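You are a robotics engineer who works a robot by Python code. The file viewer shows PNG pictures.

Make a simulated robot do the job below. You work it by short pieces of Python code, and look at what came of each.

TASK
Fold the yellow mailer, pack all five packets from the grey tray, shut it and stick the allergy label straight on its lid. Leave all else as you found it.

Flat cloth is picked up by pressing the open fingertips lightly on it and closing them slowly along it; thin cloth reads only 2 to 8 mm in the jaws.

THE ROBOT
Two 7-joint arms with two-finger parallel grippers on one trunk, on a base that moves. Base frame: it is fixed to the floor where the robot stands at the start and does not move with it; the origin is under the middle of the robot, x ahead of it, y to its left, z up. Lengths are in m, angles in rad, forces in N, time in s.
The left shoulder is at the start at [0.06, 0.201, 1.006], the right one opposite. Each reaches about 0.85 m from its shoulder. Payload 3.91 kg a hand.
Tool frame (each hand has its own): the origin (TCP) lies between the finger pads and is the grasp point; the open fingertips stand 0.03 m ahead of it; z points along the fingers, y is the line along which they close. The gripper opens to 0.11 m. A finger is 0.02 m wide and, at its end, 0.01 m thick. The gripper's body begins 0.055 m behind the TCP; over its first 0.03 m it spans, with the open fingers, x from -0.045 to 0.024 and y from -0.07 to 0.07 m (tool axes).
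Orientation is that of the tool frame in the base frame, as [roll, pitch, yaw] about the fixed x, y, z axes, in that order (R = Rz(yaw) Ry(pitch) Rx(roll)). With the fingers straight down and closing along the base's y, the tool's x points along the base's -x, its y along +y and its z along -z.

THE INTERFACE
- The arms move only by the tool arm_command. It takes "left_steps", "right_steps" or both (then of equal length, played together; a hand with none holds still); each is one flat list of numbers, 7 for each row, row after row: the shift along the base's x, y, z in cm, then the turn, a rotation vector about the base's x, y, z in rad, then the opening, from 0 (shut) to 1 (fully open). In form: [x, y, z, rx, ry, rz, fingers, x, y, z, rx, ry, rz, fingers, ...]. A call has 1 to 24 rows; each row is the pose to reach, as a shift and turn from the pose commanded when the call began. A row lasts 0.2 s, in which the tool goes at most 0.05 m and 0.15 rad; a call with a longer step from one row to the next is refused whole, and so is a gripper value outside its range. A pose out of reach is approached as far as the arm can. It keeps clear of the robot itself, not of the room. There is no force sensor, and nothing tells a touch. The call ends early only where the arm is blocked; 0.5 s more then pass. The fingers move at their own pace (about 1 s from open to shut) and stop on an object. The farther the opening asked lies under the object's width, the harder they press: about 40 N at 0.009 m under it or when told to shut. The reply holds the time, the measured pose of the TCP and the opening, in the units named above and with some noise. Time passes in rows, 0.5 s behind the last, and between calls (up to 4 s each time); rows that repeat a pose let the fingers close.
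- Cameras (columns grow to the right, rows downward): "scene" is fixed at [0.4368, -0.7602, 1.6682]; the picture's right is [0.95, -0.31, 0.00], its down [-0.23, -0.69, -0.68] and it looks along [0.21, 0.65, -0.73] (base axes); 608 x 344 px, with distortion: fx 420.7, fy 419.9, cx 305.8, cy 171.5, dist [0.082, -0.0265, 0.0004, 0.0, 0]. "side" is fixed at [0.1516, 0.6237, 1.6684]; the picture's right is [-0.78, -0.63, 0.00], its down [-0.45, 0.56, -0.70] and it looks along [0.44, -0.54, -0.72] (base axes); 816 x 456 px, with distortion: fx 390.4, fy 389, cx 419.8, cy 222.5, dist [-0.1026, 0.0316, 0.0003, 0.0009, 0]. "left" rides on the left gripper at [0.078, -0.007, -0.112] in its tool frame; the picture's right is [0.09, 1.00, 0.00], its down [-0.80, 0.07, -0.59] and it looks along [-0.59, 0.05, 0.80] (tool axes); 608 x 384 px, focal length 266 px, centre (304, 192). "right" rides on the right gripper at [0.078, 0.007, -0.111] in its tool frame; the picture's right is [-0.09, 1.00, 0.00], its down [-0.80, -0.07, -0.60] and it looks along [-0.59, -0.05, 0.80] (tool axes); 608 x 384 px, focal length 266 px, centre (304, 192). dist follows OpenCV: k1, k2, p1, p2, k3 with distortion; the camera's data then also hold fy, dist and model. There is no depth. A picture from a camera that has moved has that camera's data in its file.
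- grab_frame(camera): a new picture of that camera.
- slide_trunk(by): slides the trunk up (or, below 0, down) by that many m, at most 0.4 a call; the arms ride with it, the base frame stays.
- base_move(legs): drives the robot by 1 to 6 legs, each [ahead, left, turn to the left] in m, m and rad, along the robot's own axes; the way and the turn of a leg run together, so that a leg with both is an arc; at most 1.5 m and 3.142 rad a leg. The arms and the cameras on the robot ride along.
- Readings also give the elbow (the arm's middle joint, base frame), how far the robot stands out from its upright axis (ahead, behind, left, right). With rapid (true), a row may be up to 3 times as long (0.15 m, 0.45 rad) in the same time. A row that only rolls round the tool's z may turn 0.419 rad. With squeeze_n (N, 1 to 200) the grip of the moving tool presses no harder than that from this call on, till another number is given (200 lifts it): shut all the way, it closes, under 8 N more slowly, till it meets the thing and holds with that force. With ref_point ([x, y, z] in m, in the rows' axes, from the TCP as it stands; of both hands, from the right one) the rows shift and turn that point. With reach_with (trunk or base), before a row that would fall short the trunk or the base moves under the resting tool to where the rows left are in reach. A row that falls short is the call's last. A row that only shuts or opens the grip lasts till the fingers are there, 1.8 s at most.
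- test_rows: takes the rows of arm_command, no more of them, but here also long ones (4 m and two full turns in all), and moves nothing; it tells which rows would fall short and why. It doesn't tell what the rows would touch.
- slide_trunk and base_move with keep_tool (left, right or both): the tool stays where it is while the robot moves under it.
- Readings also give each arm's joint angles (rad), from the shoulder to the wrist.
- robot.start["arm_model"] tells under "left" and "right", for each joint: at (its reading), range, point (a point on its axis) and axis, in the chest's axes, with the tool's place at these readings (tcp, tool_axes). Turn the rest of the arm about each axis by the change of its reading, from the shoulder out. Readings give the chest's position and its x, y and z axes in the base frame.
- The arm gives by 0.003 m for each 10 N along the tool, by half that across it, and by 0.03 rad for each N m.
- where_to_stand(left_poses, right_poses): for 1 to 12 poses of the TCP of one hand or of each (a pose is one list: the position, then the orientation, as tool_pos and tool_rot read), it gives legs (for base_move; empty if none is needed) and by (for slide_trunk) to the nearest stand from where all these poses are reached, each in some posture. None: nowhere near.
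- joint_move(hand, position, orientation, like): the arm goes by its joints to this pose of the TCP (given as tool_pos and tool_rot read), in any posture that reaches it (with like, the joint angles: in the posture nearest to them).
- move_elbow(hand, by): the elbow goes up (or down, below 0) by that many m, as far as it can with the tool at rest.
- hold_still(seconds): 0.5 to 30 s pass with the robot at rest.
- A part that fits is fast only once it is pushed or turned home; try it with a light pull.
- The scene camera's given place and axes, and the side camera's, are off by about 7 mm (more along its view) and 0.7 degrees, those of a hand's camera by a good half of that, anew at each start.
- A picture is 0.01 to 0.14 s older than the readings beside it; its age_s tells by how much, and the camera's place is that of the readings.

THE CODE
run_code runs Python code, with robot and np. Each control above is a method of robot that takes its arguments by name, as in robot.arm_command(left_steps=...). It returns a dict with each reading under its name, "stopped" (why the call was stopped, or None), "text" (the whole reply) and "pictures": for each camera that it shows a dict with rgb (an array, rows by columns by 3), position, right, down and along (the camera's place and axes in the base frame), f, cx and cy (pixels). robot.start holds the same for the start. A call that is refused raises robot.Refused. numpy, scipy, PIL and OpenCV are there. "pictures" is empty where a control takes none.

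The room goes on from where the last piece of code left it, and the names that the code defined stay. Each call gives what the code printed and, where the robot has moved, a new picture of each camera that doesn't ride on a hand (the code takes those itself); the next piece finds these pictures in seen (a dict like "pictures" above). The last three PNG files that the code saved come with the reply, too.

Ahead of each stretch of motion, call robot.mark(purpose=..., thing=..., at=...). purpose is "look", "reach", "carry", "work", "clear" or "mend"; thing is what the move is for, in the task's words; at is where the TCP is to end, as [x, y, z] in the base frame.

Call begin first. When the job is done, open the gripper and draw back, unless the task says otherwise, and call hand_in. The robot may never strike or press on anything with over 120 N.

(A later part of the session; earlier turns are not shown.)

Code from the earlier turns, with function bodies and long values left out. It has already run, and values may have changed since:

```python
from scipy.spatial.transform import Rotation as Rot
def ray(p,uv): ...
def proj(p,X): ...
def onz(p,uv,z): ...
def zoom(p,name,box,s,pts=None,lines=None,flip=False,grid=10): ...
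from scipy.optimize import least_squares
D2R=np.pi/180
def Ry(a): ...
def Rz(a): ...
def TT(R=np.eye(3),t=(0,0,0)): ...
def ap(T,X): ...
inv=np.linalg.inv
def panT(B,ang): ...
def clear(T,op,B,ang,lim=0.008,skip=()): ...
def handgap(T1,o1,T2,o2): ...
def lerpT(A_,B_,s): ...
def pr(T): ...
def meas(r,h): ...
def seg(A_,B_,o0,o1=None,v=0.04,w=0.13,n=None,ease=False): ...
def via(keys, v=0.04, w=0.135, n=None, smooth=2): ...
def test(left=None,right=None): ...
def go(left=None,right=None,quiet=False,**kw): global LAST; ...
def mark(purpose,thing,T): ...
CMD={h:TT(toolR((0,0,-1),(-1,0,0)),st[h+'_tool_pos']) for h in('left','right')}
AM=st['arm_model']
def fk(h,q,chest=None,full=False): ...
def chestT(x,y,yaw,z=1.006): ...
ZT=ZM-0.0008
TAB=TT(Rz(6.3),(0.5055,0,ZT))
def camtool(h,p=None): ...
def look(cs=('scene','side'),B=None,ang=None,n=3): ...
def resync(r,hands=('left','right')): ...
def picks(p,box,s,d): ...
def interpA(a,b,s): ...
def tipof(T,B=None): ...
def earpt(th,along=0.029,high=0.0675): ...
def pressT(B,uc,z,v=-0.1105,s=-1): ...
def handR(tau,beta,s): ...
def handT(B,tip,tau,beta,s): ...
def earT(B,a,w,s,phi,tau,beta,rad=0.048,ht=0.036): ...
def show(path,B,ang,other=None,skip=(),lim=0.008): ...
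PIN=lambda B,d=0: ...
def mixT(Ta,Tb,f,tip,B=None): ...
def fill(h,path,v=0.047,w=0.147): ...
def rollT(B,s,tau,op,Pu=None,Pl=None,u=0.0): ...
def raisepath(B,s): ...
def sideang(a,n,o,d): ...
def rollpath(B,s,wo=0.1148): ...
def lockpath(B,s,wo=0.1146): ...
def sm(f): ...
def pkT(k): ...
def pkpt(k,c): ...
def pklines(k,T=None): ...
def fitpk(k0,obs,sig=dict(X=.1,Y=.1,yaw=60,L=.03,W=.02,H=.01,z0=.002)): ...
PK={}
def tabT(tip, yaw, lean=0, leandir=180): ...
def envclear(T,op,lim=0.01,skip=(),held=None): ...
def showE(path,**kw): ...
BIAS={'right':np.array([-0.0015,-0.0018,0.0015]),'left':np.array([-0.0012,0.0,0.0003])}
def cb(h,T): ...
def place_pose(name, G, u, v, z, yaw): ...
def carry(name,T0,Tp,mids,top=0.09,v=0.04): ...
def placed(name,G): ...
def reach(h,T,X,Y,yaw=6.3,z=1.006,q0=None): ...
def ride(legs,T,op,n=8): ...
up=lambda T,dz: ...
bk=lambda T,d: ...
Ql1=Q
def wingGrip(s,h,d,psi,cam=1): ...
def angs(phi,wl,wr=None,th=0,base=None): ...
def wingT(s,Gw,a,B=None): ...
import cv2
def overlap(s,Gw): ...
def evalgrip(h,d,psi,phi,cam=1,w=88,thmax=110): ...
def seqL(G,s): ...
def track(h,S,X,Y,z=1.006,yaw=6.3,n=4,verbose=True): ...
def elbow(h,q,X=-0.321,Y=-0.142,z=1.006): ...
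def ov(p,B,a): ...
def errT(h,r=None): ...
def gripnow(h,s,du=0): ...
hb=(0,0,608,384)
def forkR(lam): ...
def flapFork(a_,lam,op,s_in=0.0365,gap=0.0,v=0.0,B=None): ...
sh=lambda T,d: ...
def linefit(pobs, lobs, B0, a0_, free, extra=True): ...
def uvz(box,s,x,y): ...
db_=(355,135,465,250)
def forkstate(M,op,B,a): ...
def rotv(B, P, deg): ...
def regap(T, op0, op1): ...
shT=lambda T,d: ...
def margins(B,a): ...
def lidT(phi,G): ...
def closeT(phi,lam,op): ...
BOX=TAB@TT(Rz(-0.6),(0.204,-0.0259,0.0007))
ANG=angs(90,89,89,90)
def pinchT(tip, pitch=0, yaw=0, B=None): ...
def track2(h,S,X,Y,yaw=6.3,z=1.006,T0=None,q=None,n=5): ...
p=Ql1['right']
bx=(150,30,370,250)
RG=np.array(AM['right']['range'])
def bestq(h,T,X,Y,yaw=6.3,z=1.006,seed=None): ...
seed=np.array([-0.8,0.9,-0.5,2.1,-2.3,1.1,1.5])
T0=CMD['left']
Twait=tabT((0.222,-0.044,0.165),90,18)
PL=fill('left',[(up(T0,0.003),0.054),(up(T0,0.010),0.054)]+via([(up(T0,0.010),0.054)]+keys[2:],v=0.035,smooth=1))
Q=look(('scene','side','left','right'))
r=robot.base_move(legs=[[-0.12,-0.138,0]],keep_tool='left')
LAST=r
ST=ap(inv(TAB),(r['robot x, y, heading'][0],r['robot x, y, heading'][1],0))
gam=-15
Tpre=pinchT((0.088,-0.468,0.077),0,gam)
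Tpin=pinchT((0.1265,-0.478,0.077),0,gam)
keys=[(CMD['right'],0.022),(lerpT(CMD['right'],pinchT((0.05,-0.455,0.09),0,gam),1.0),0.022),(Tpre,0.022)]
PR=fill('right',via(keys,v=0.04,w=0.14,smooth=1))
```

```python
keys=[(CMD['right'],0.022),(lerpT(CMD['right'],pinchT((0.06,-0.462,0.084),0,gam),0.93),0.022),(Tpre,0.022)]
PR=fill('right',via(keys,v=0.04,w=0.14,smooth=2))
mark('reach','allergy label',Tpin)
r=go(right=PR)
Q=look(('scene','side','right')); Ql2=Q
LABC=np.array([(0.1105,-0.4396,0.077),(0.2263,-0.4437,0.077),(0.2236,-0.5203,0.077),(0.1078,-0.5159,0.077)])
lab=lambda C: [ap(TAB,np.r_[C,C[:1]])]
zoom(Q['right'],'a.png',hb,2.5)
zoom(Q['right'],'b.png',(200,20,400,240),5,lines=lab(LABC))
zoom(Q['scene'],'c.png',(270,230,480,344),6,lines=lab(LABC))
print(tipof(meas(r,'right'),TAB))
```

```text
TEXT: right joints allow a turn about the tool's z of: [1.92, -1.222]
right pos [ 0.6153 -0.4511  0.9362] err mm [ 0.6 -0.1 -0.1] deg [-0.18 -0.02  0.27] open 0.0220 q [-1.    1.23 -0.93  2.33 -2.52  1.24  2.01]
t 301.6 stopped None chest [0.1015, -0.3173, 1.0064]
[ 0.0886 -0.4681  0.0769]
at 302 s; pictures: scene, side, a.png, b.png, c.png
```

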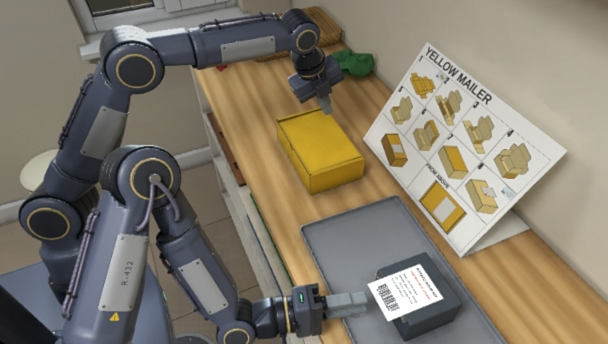

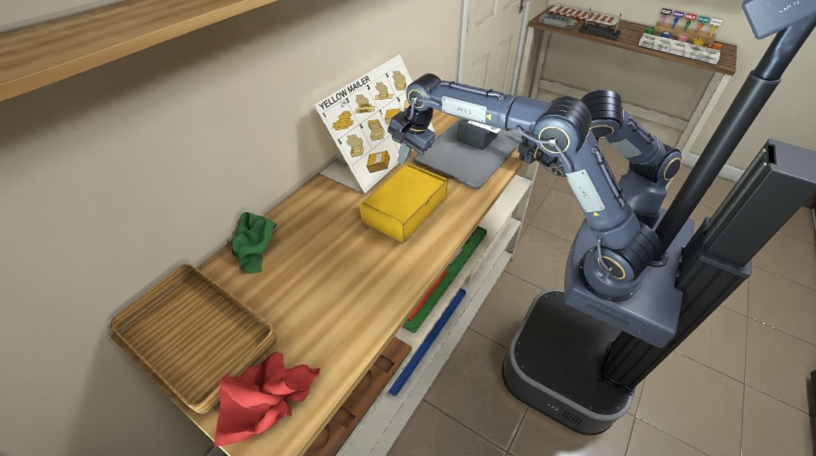

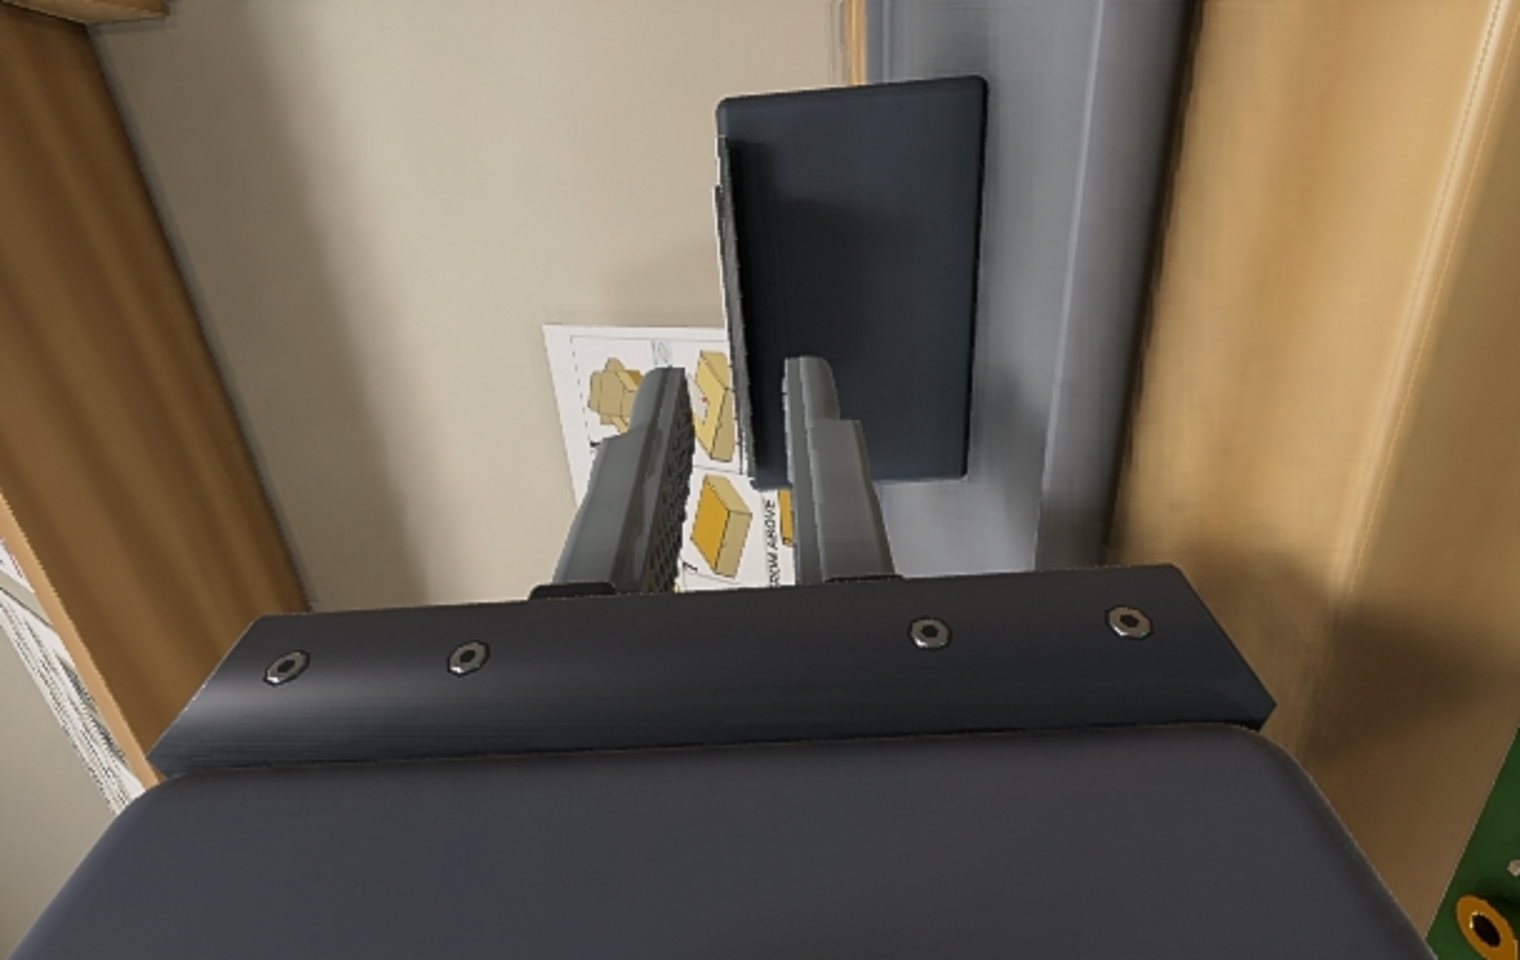

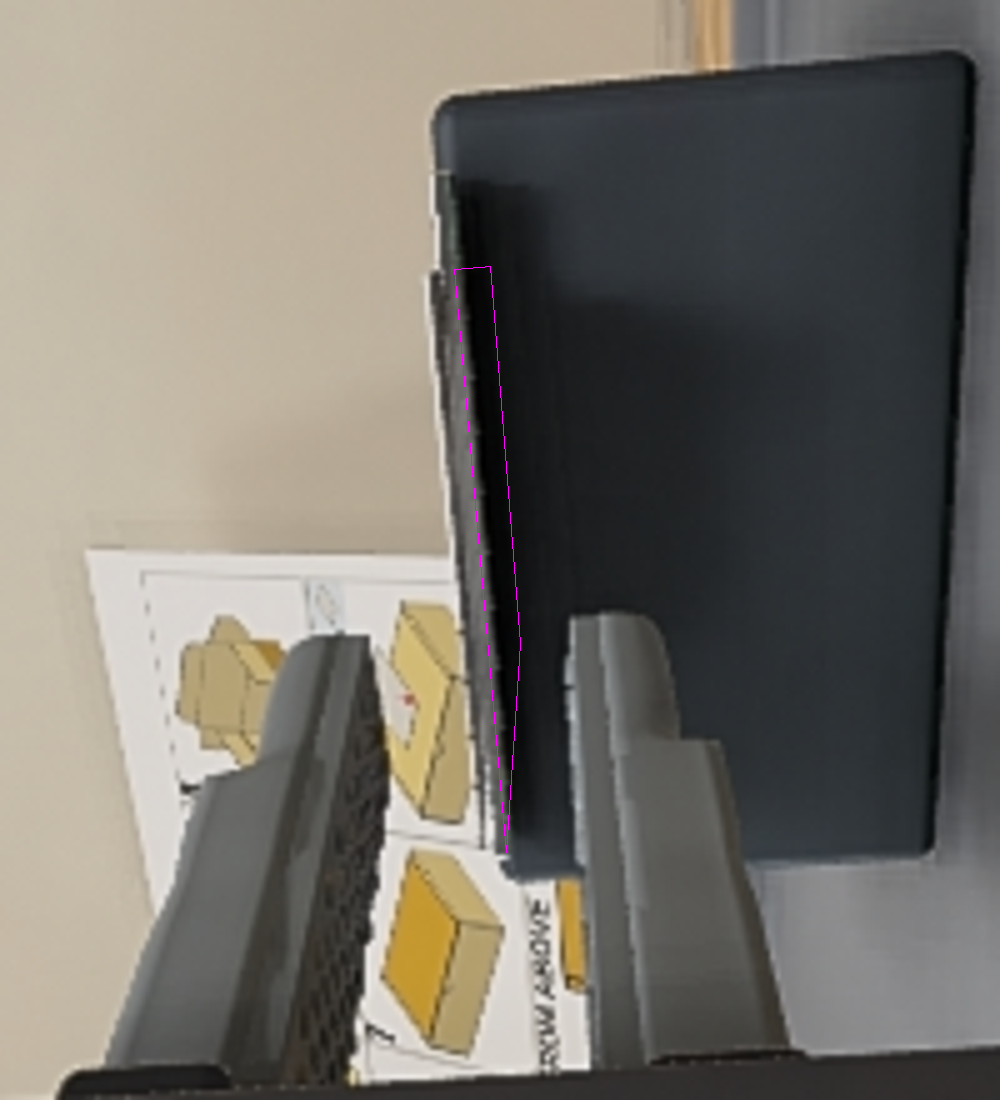

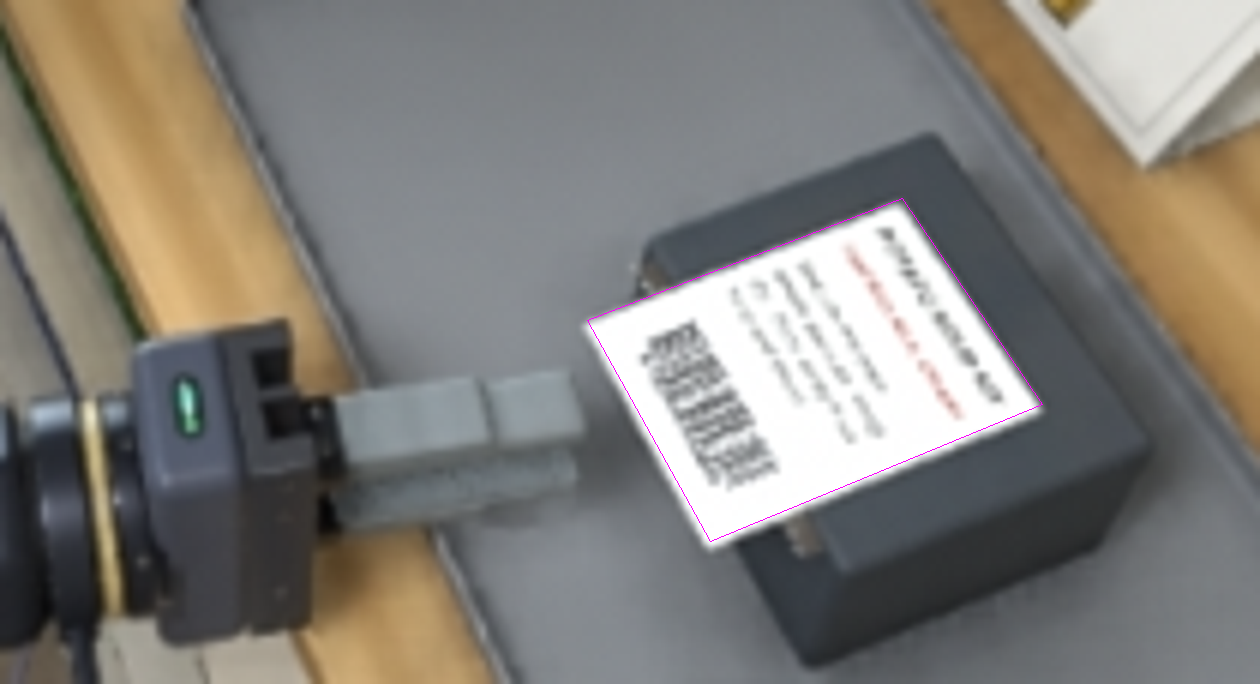

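```python
b2=(200,20,400,240)
def tri2(obs):
    A_=np.zeros((3,3)); b_=np.zeros(3)
    for p_,uv in obs:
        o,d=ray(p_,uv); d=d/np.linalg.norm(d); M_=np.eye(3)-np.outer(d,d); A_+=M_; b_+=M_@o
    X=np.linalg.solve(A_,b_); return ap(inv(TAB),X).round(4),[np.linalg.norm(proj(p_,X)[0]-uv).round(1) for p_,uv in obs]
U1=lambda xy: picks(Ql1['right'],(150,30,370,250),5,{'a':xy})[0][2]; U2=lambda xy: picks(Ql2['right'],b2,5,{'a':xy})[0][2]
print('nearR',tri2([(Ql1['right'],U1((558,100))),(Ql2['right'],U2((430,272)))]))
print('nearL',tri2([(Ql1['right'],U1((1020,411))),(Ql2['right'],U2((497,852)))]))
print('plateR',tri2([(Ql1['right'],U1((398,215))),(Ql2['right'],U2((436,172)))]))
zoom(Ql2['right'],'a.png',(270,40,330,210),7)
```

```text
nearR (array([ 0.1072, -0.5158,  0.0799]), [np.float64(0.0), np.float64(0.0)])
nearL (array([ 0.1102, -0.44  ,  0.0783]), [np.float64(0.1), np.float64(0.1)])
plateR (array([ 0.1305, -0.5285,  0.0797]), [np.float64(0.2), np.float64(0.2)])
at 302 s; pictures: a.png
```

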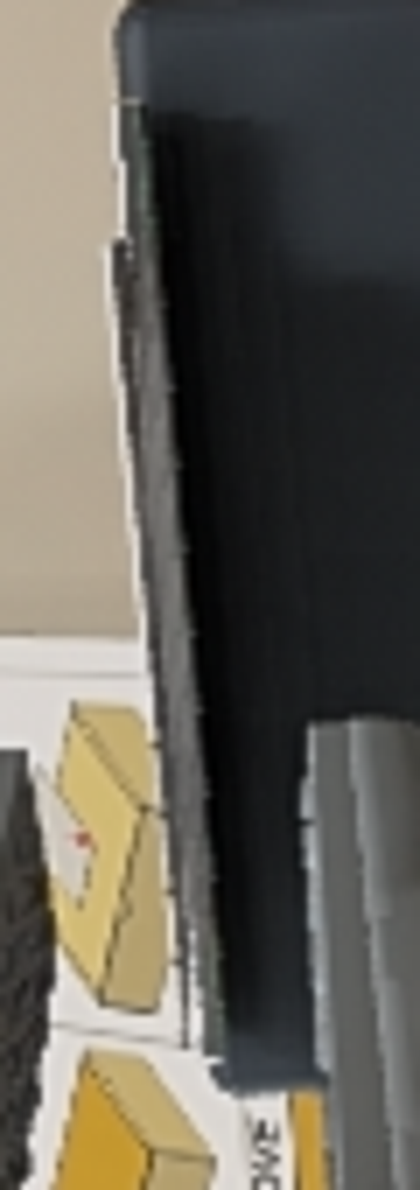

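```python
BIAS['right']=errT('right'); print(BIAS['right'])
Tpin=pinchT((0.1255,-0.478,0.0791),0,gam)
PR=seg(CMD['right'],cb('right',Tpin),0.022,0.012,n=3,ease=True)
r=go(right=PR)
Q=look(('scene','right')); Ql3=Q
zoom(Q['right'],'a.png',(230,0,370,240),5)
zoom(Q['scene'],'c.png',(270,230,480,344),6)
print(tipof(lerpT(meas(r,'right'),camtool('right'),0.5),TAB))
```

```text
[ 0.0008 -0.0003  0.0002]
TEXT: right joints allow a turn about the tool's z of: [1.92, -2.094]
right pos [ 0.6525 -0.4575  0.9395] err mm [ 0.3 -1.   1.3] deg [-0.16  0.09  0.27] open 0.0121 q [-0.93  1.22 -0.97  2.23 -2.59  1.18  1.99]
t 302.6 stopped None chest [0.1015, -0.3173, 1.0072]
[ 0.125  -0.4783  0.0799]
at 303 s; pictures: scene, side, a.png, c.png
```

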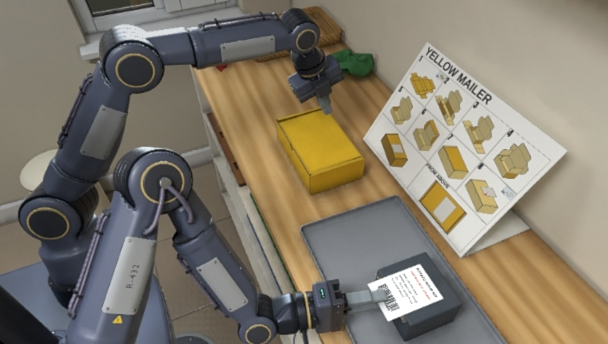

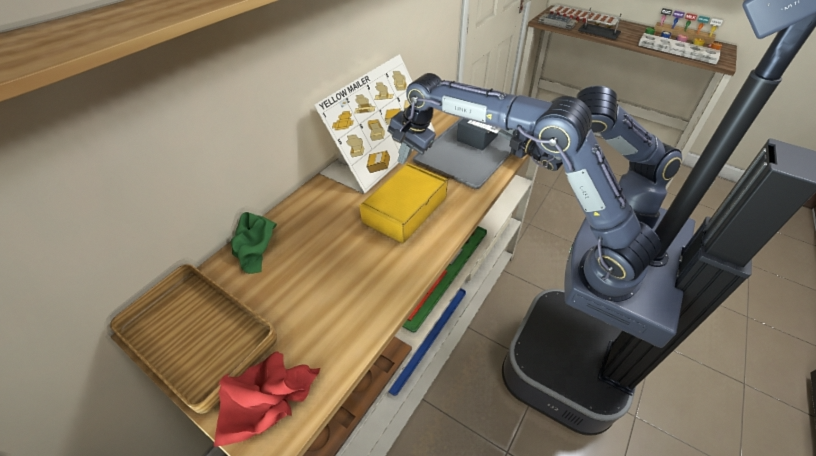

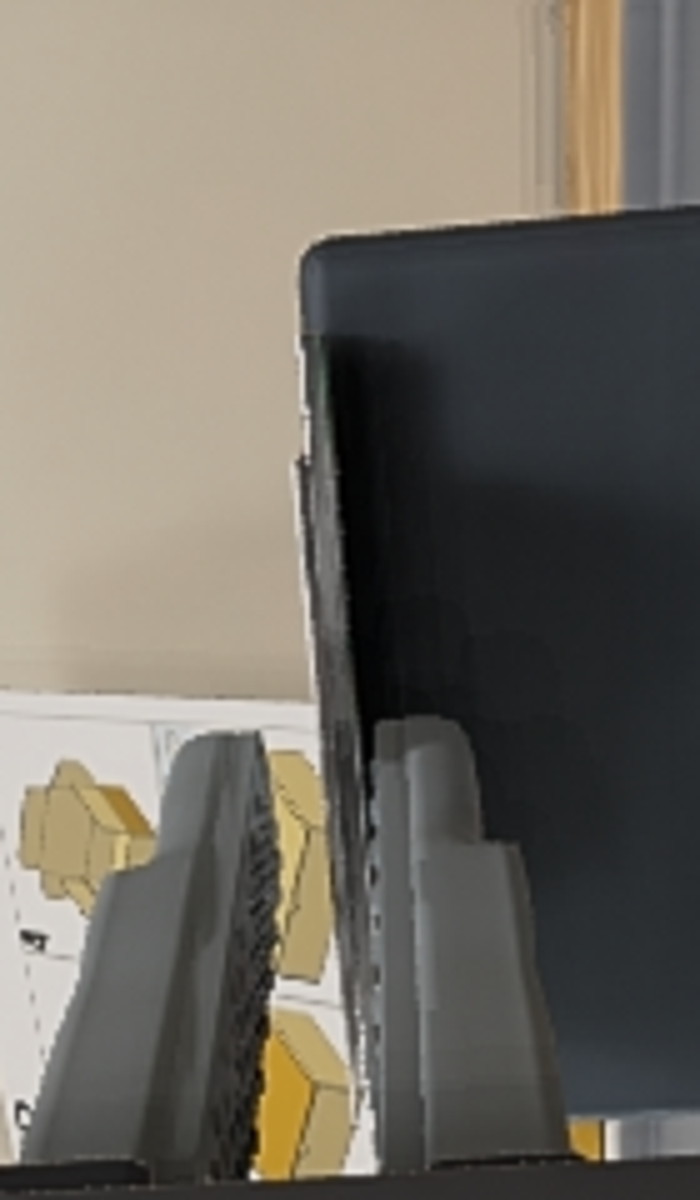

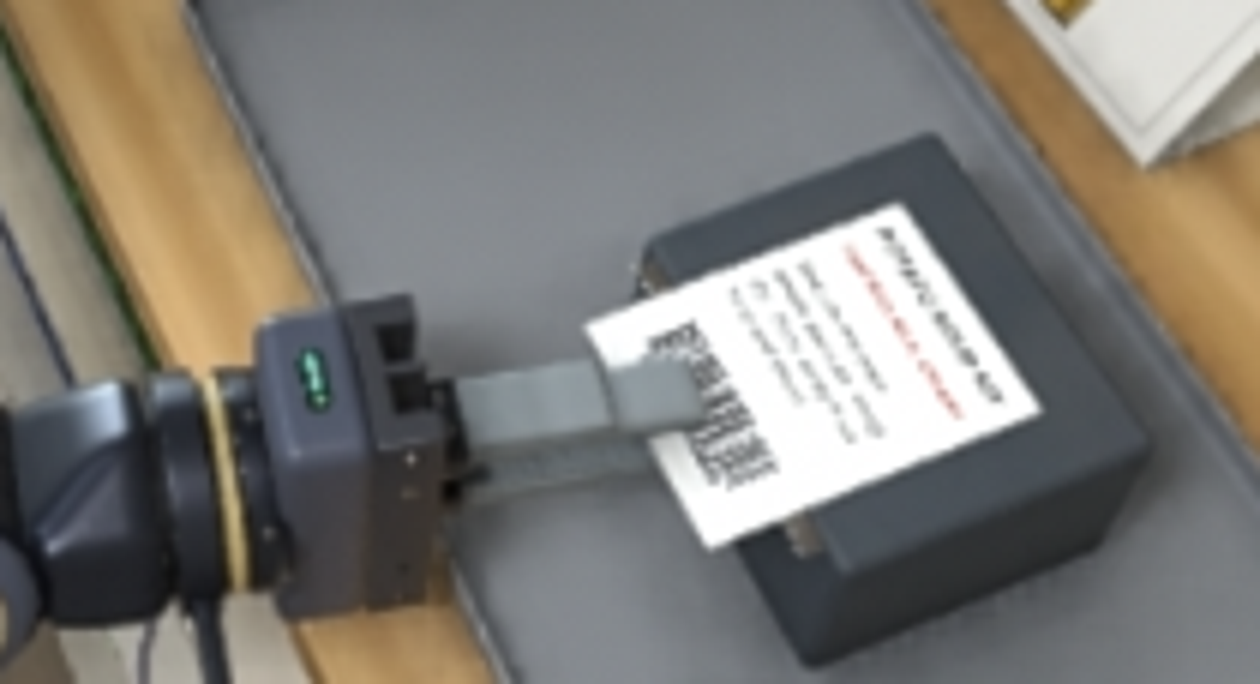

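```python
T0=shT(CMD['right'],(0,0,-0.0003))
mark('reach','allergy label',Tpin)
r=go(right=[(T0,0.0),(T0,0.0)],squeeze_n=20)
Mp=lerpT(meas(r,'right'),camtool('right'),0.5)
LABT=TAB@TT(Rz(-2.0),(0.1668,-0.4799,tipof(Mp,TAB)[2])); LL,LW=0.116,0.0762
GLab=inv(Mp)@LABT; print(tipof(Mp,TAB),GLab.round(3))
def labC(T): return ap(T,[(-LL/2,LW/2,0),(LL/2,LW/2,0),(LL/2,-LW/2,0),(-LL/2,-LW/2,0),(-LL/2,LW/2,0)])
Pfar=ap(LABT,(LL/2,0,0))
def tiltlab(deg,dz=0): 
    R=Rot.from_rotvec(LABT[:3,1]*deg*D2R).as_matrix(); return TT(t=(0,0,dz))@TT(R,Pfar-R@Pfar)@T0
PR=[(tiltlab(d,dz),0.0) for d,dz in [(1.5,0.0005),(4,0.001),(7,0.002),(10,0.004),(12,0.008),(12,0.014)]]
print([tipof(T,TAB) for T,o in PR],test(right=PR))
mark('work','allergy label',PR[-1][0])
r=go(right=PR)
Q=look(('scene','side','right')); Ql4=Q
Ml=lerpT(meas(r,'right'),camtool('right'),0.5)@GLab
zoom(Q['right'],'a.png',(200,0,420,240),5,lines=[labC(Ml)])
zoom(Q['scene'],'c.png',(270,220,480,344),6,lines=[labC(Ml)])
```

```text
TEXT: right joints allow a turn about the tool's z of: [1.92, -2.094]
right pos [ 0.6518 -0.4573  0.939 ] err mm [-0.4 -0.8  1.1] deg [ 0.02 -0.28  0.21] open 0.0004 q [-0.93  1.22 -0.96  2.23 -2.59  1.19  2.  ]
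t 307.9 stopped None chest [0.1013, -0.3173, 1.0071]
[ 0.1239 -0.478   0.0797] [[-0.221 -0.975 -0.002 -0.009]
 [ 0.005  0.001 -1.     0.   ]
 [ 0.975 -0.221  0.004  0.072]
 [ 0.     0.     0.     1.   ]]
[array([ 0.1247, -0.4776,  0.0817]), array([ 0.1249, -0.4776,  0.0866]), array([ 0.1254, -0.4776,  0.0928]), array([ 0.1261, -0.4777,  0.1   ]), array([ 0.1267, -0.4777,  0.1075]), array([ 0.1267, -0.4777,  0.1135])] every row is in reach
TEXT: right joints allow a turn about the tool's z of: [2.967, -5.061]
right pos [ 0.656  -0.4561  0.9784] err mm [ 1.2  0.2 -0.4] deg [-0.17  0.08  0.27] open 0.0004 q [-1.08  0.96 -1.11  2.22 -2.75  0.78  1.82]
t 309.4 stopped None chest [0.1013, -0.3174, 1.0072]
at 309 s; pictures: scene, side, a.png, c.png
```

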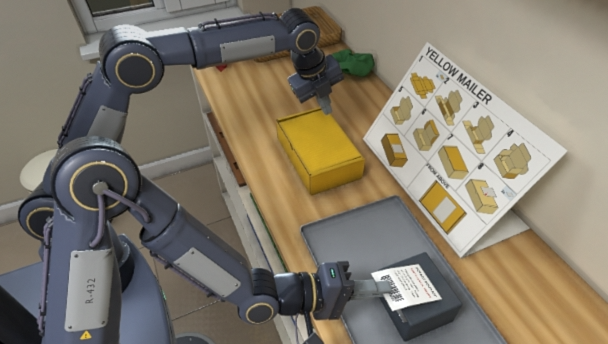

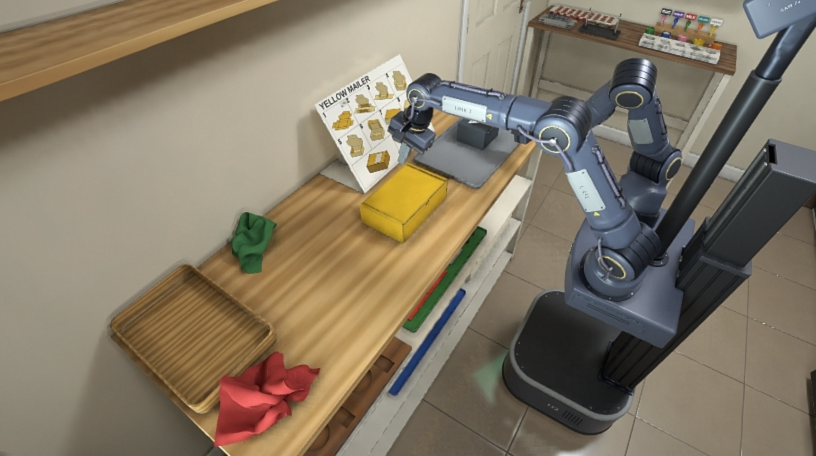

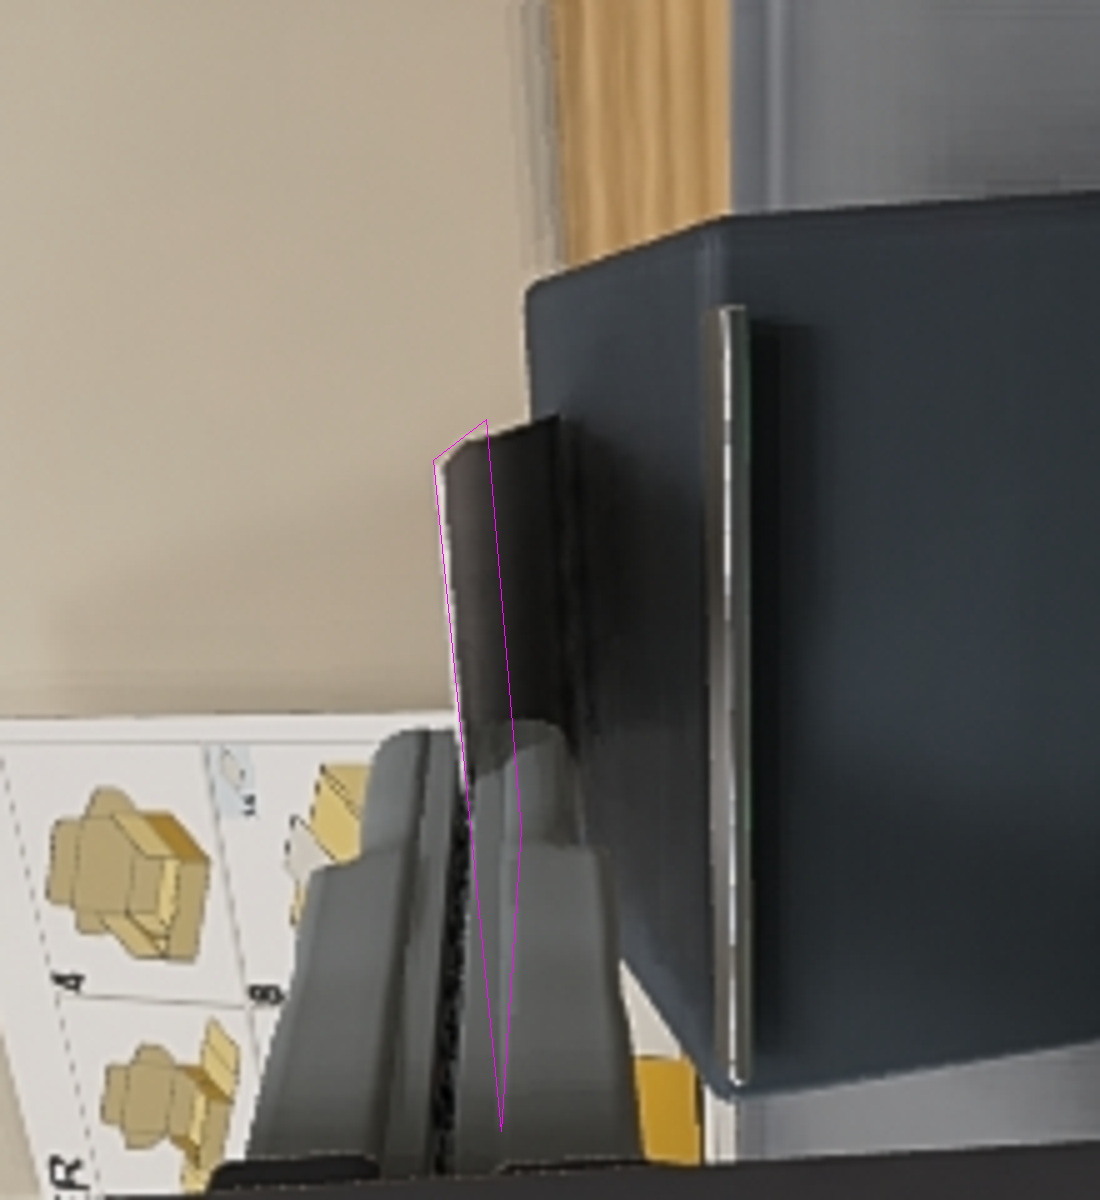

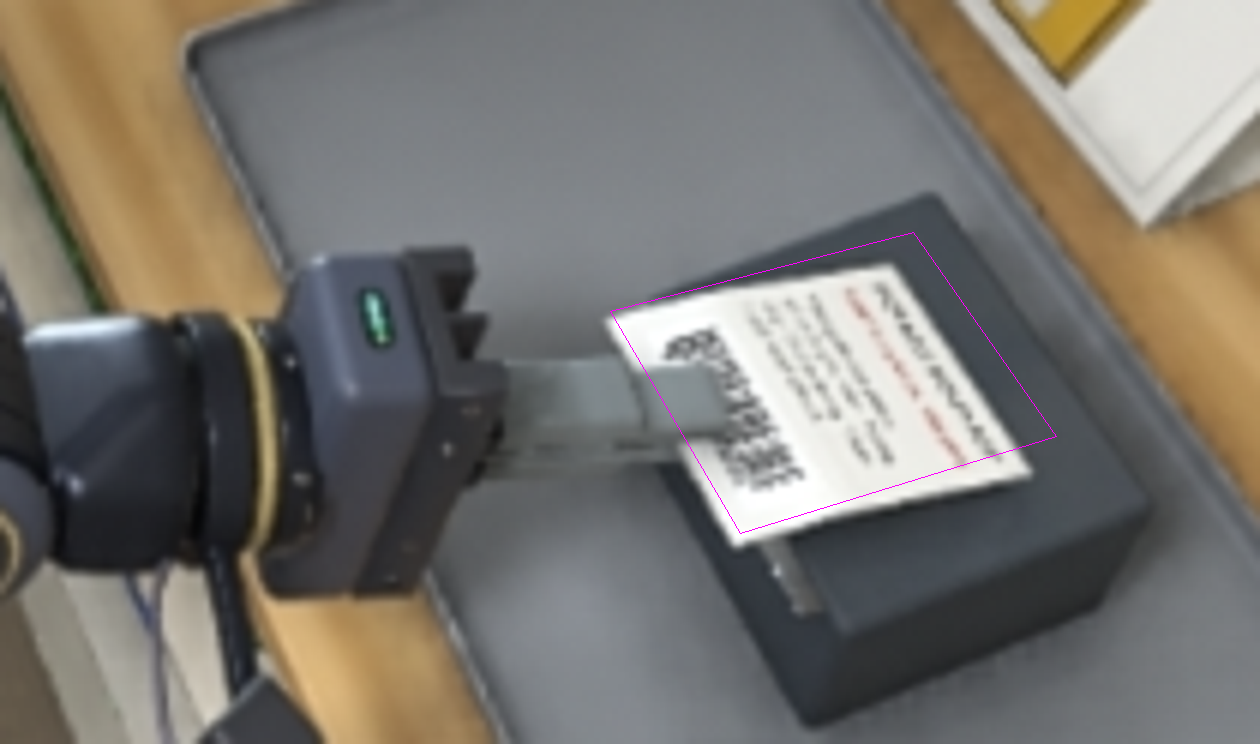

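```python
T0=CMD['right']
keys=[(T0,0),(shT(T0,(0,0.004,0.028)),0),(shT(T0,(0.008,0.06,0.045)),0),(shT(T0,(0.018,0.19,0.045)),0)]
PR=fill('right',[(shT(T0,(0,0,0.008)),0)]+via([(shT(T0,(0,0,0.008)),0)]+keys[1:],v=0.028,smooth=1))
print([tipof(T,TAB) for T,o in PR],test(right=PR))
mark('carry','allergy label',pinchT((0.163,-0.046,0.095),12,gam))
r=go(right=PR)
Q=look(('scene','side','right','left')); Ql5=Q
Ml=lerpT(meas(r,'right'),camtool('right'),0.5)@GLab; Ml5=Ml
zoom(Q['right'],'a.png',(200,0,420,240),5,lines=[labC(Ml)])
zoom(Q['scene'],'b.png',(290,150,430,270),8,lines=[labC(Ml)])
zoom(Q['side'],'c.png',(420,100,540,200),9,lines=[labC(Ml)])
```

```text
[array([ 0.1267, -0.4777,  0.1215]), array([ 0.1279, -0.4657,  0.143 ]), array([ 0.1313, -0.4414,  0.1513]), array([ 0.1346, -0.4166,  0.1575]), array([ 0.1368, -0.3908,  0.1585]), array([ 0.1387, -0.3651,  0.1585]), array([ 0.1407, -0.3393,  0.1585]), array([ 0.1427, -0.3135,  0.1585]), array([ 0.1447, -0.2877,  0.1585])] every row is in reach
TEXT: right joints allow a turn about the tool's z of: [2.094, -4.014]
right pos [ 0.6517 -0.2662  1.0244] err mm [-0.2 -0.7  0.6] deg [-0.19 -0.03  0.28] open 0.0004 q [-1.26  0.94 -0.77  1.85 -1.79  0.74  0.91]
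t 313.0 stopped None chest [0.1012, -0.3171, 1.007]
at 313 s; pictures: scene, side, a.png, b.png, c.png
```

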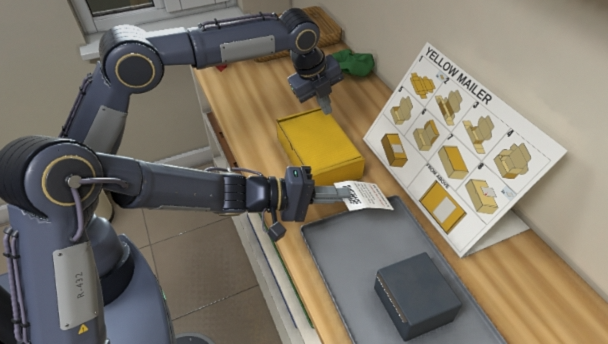

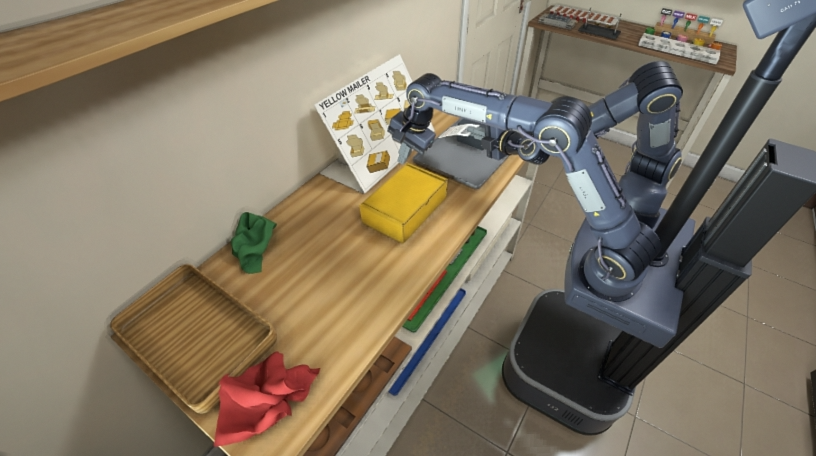

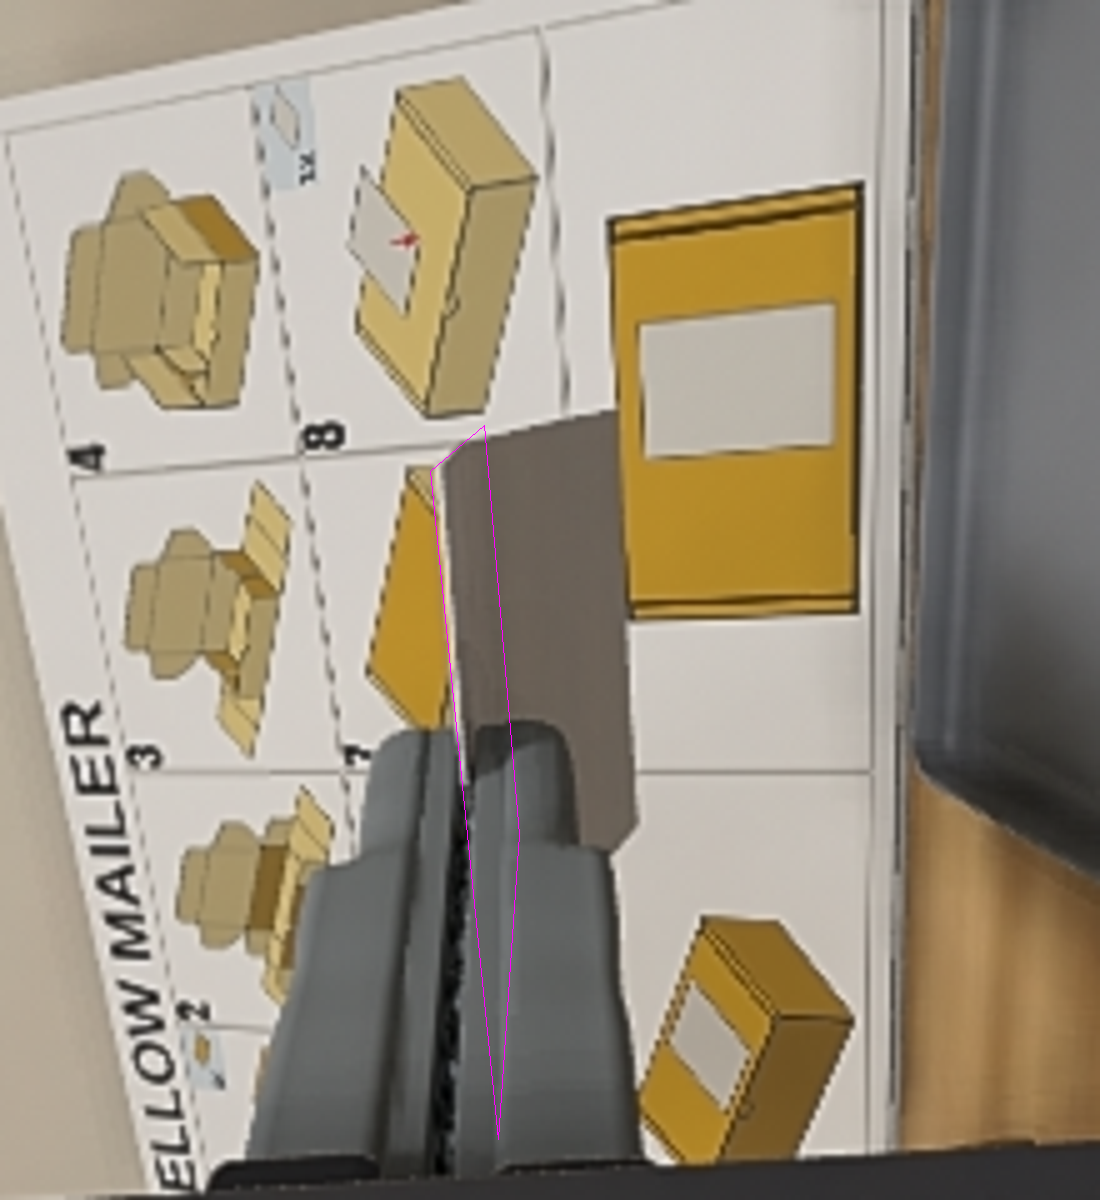

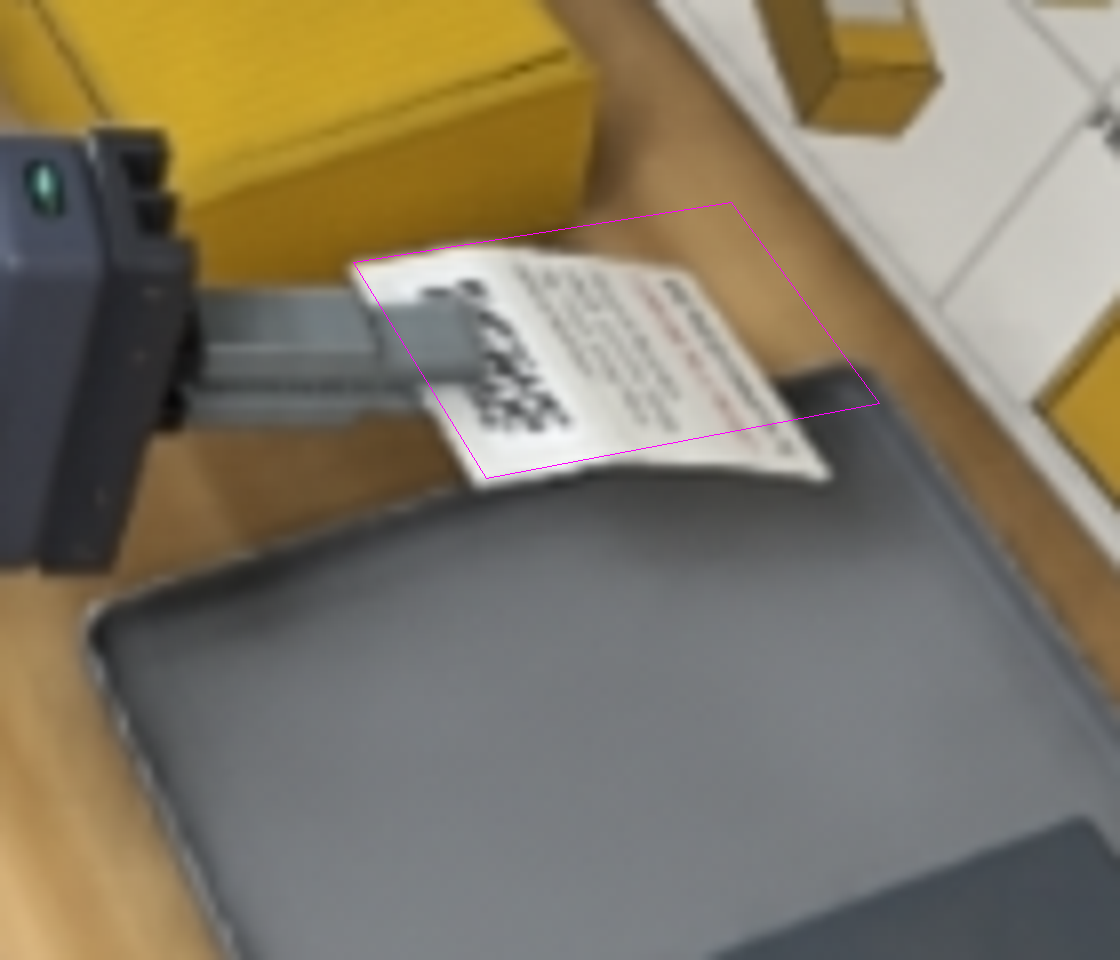

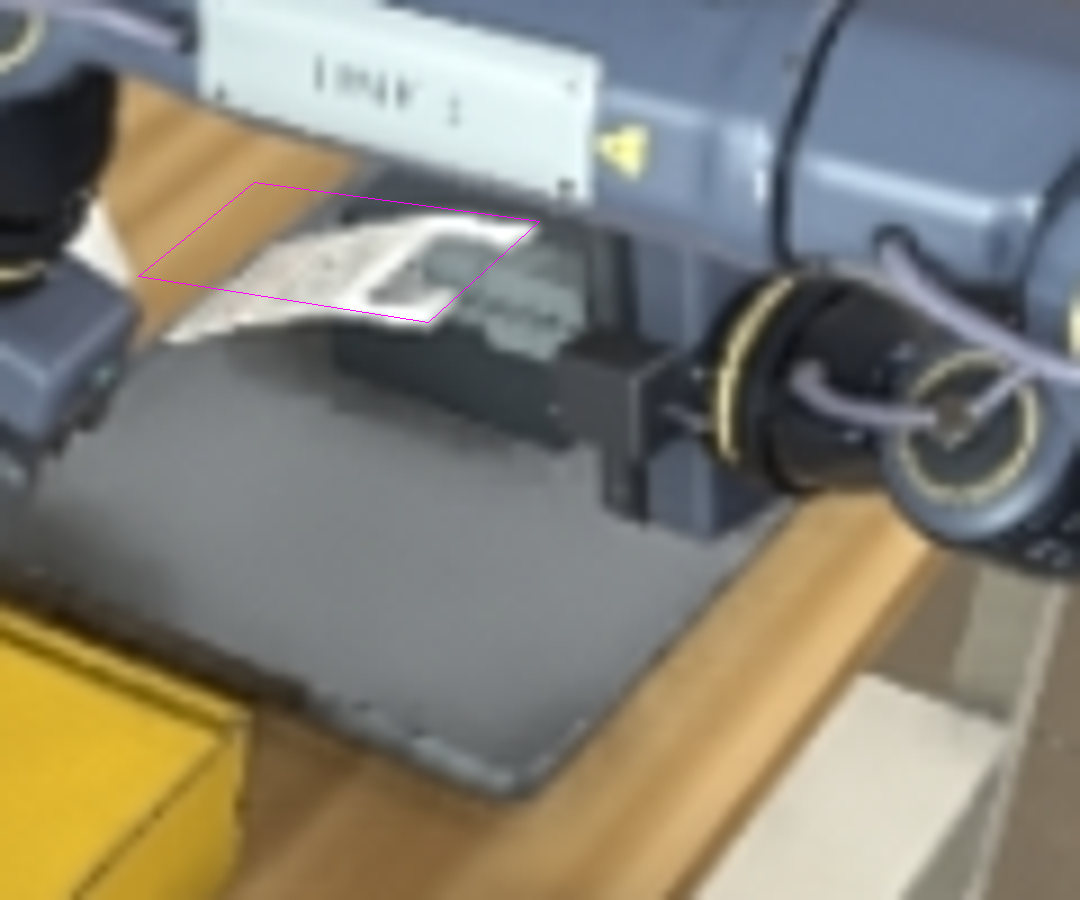

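```python
UU=lambda c,box,s,xy: (Ql5[c],picks(Ql5[c],box,s,{'a':xy})[0][2])
hbx=(200,0,420,240); sbx=(290,150,430,270); dbx=(420,100,540,200)
cs={'farR':[UU('right',hbx,5,(616,410)),UU('scene',sbx,8,(831,480))],
    'farL':[UU('right',hbx,5,(638,824)),UU('scene',sbx,8,(690,272)),UU('side',dbx,9,(165,342))],
    'nearR':[UU('right',hbx,5,(434,470)),UU('scene',sbx,8,(483,488)),UU('side',dbx,9,(540,224))],
    'nearL':[UU('scene',sbx,8,(348,265)),UU('side',dbx,9,(428,322))]}
for n,o in cs.items():
    X,e=tri2(o); print(n,X,e,'in label frame',ap(inv(Ml5)@TAB,X).round(4))
src=np.float32([(608,218),(863,180),(858,612),(632,618)]); dst=np.float32([(0.0725,-0.1135),(-0.0725,-0.1135),(-0.0725,0.1135),(0.0725,0.1135)])
Hm=cv2.getPerspectiveTransform(src,dst); print(cv2.perspectiveTransform(np.float32([[(638,324),(835,301),(833,444),(645,460)]]),Hm).round(4))
zoom(Ql5['left'],'a.png',hb,2.5,lines=[ap(panT(BOX,ANG)['lid'],[(0.143,-0.103,0),(0.283,-0.103,0),(0.283,0.103,0),(0.143,0.103,0),(0.143,-0.103,0)])])
```

```text
farR [ 0.2299 -0.3326  0.1159] [np.float64(1.5), np.float64(0.6)] in label frame [ 0.0509 -0.04   -0.0238]
farL [ 0.2339 -0.2562  0.1147] [np.float64(1.0), np.float64(0.1), np.float64(0.3)] in label frame [ 0.0524  0.0365 -0.0243]
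nearR [ 0.1279 -0.3274  0.1612] [np.float64(1.5), np.float64(0.6), np.float64(0.2)] in label frame [-0.0586 -0.0386 -0.0012]
nearL [ 0.1306 -0.2504  0.1617] [np.float64(0.5), np.float64(0.3)] in label frame [-0.0587  0.0385 -0.0003]
[[[ 0.0578 -0.057 ]
  [-0.0579 -0.0571]
  [-0.057   0.0171]
  [ 0.0579  0.0183]]]
at 313 s; pictures: a.png
```

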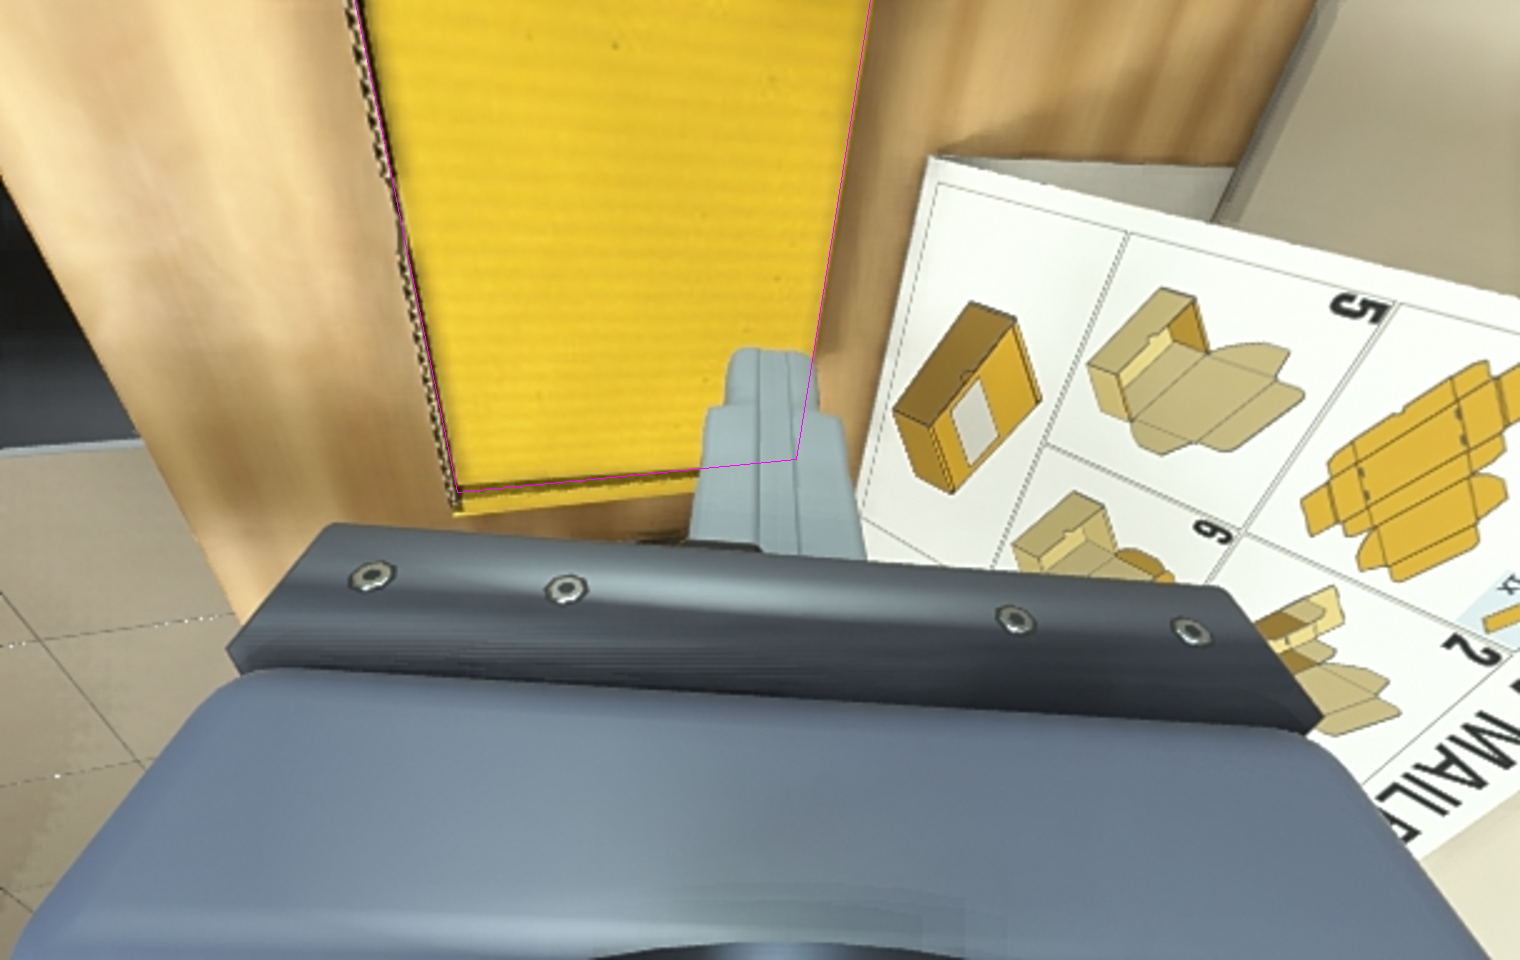

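```python
GLab=GLab@TT(Rz(-0.6),(-0.0008,-0.0006,0))
ZL=lambda u: 0.0735-(0.0698-u)*np.tan(1.45*D2R)   # lid top, TAB z
VL=-0.0197
tipL=ap(inv(GLab),(0,0,0.03)); print('tip in label frame',tipL)
def layT(ext,H,pitch=12,du=0,dv=0,dyaw=0):
    # pinch tip ext in front of the label's far edge and H above the lid there
    Lw=BOX@TT(Rz(dyaw)@Ry(pitch)); T=Lw@inv(GLab)
    want=ap(BOX,(0.0575+du-ext,VL+dv+tipL[1]-np.radians(dyaw)*(ext-0.0575),ZL(0.0575)-0.0007+H)); return TT(t=want-ap(T,(0,0,0.03)))@T
Th=layT(0.0871,0.043+0.012)
keys=[(CMD['right'],0),(shT(Th,(-0.008,-0.09,0.010)),0),(shT(Th,(0,-0.015,0.002)),0),(Th,0)]
BIAS['right']=errT('right')
PR=fill('right',[(cb('right',T),o) for T,o in via(keys,v=0.03,smooth=1)])
PR=PR[:-1]+[(lerpT(PR[-2][0],PR[-1][0],0.7),0),PR[-1]]
for T,o in PR: print(tipof(T,BOX),clear(T,0,BOX,ANG,lim=0.03),round(handgap(T,0,CMD['left'],0),3))
print(test(right=PR+[(layT(0.0975,0.014),0)]))
mark('carry','allergy label',layT(0.0975,0.014))
r=go(right=PR)
Q=look(('scene','side','right','left')); Ql6=Q
tgt=ap(BOX,[(u,VL+v,ZL(u)-0.0007) for u,v in [(-0.0575,0.038),(0.0575,0.038),(0.0575,-0.038),(-0.0575,-0.038),(-0.0575,0.038)]])
zoom(Q['left'],'a.png',(100,0,380,230),5,lines=[tgt])
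zoom(Q['scene'],'b.png',(265,95,375,205),10,lines=[tgt])
zoom(Q['right'],'c.png',(200,0,420,240),5,lines=[tgt])
```

```text
tip in label frame [-0.0422  0.0005 -0.    ]
[-0.053  -0.2339  0.1539] {} 0.138
[-0.0495 -0.2069  0.1503] {} 0.119
[-0.046  -0.1799  0.1467] {} 0.099
[-0.0425 -0.1529  0.1432] {} 0.082
[-0.039  -0.1258  0.1396] {} 0.063
[-0.0358 -0.0988  0.1363] {} 0.05
[-0.0332 -0.0718  0.1334] {} 0.047
[-0.0306 -0.0448  0.1305] {} 0.043
[-0.0299 -0.0259  0.1282] {} 0.043
[-0.0296 -0.0177  0.1272] {} 0.043
every row is in reach
TEXT: right joints allow a turn about the tool's z of: [2.793, -3.316]
right pos [ 0.6556 -0.0208  0.9942] err mm [ 1.4 -0.3  1. ] deg [ 0.22  0.12 -0.08] open 0.0004 q [-1.15  1.41 -0.46  0.92 -1.28  1.03  0.32]
t 315.4 stopped None chest [0.1014, -0.317, 1.0057]
at 315 s; pictures: scene, side, a.png, b.png, c.png
```

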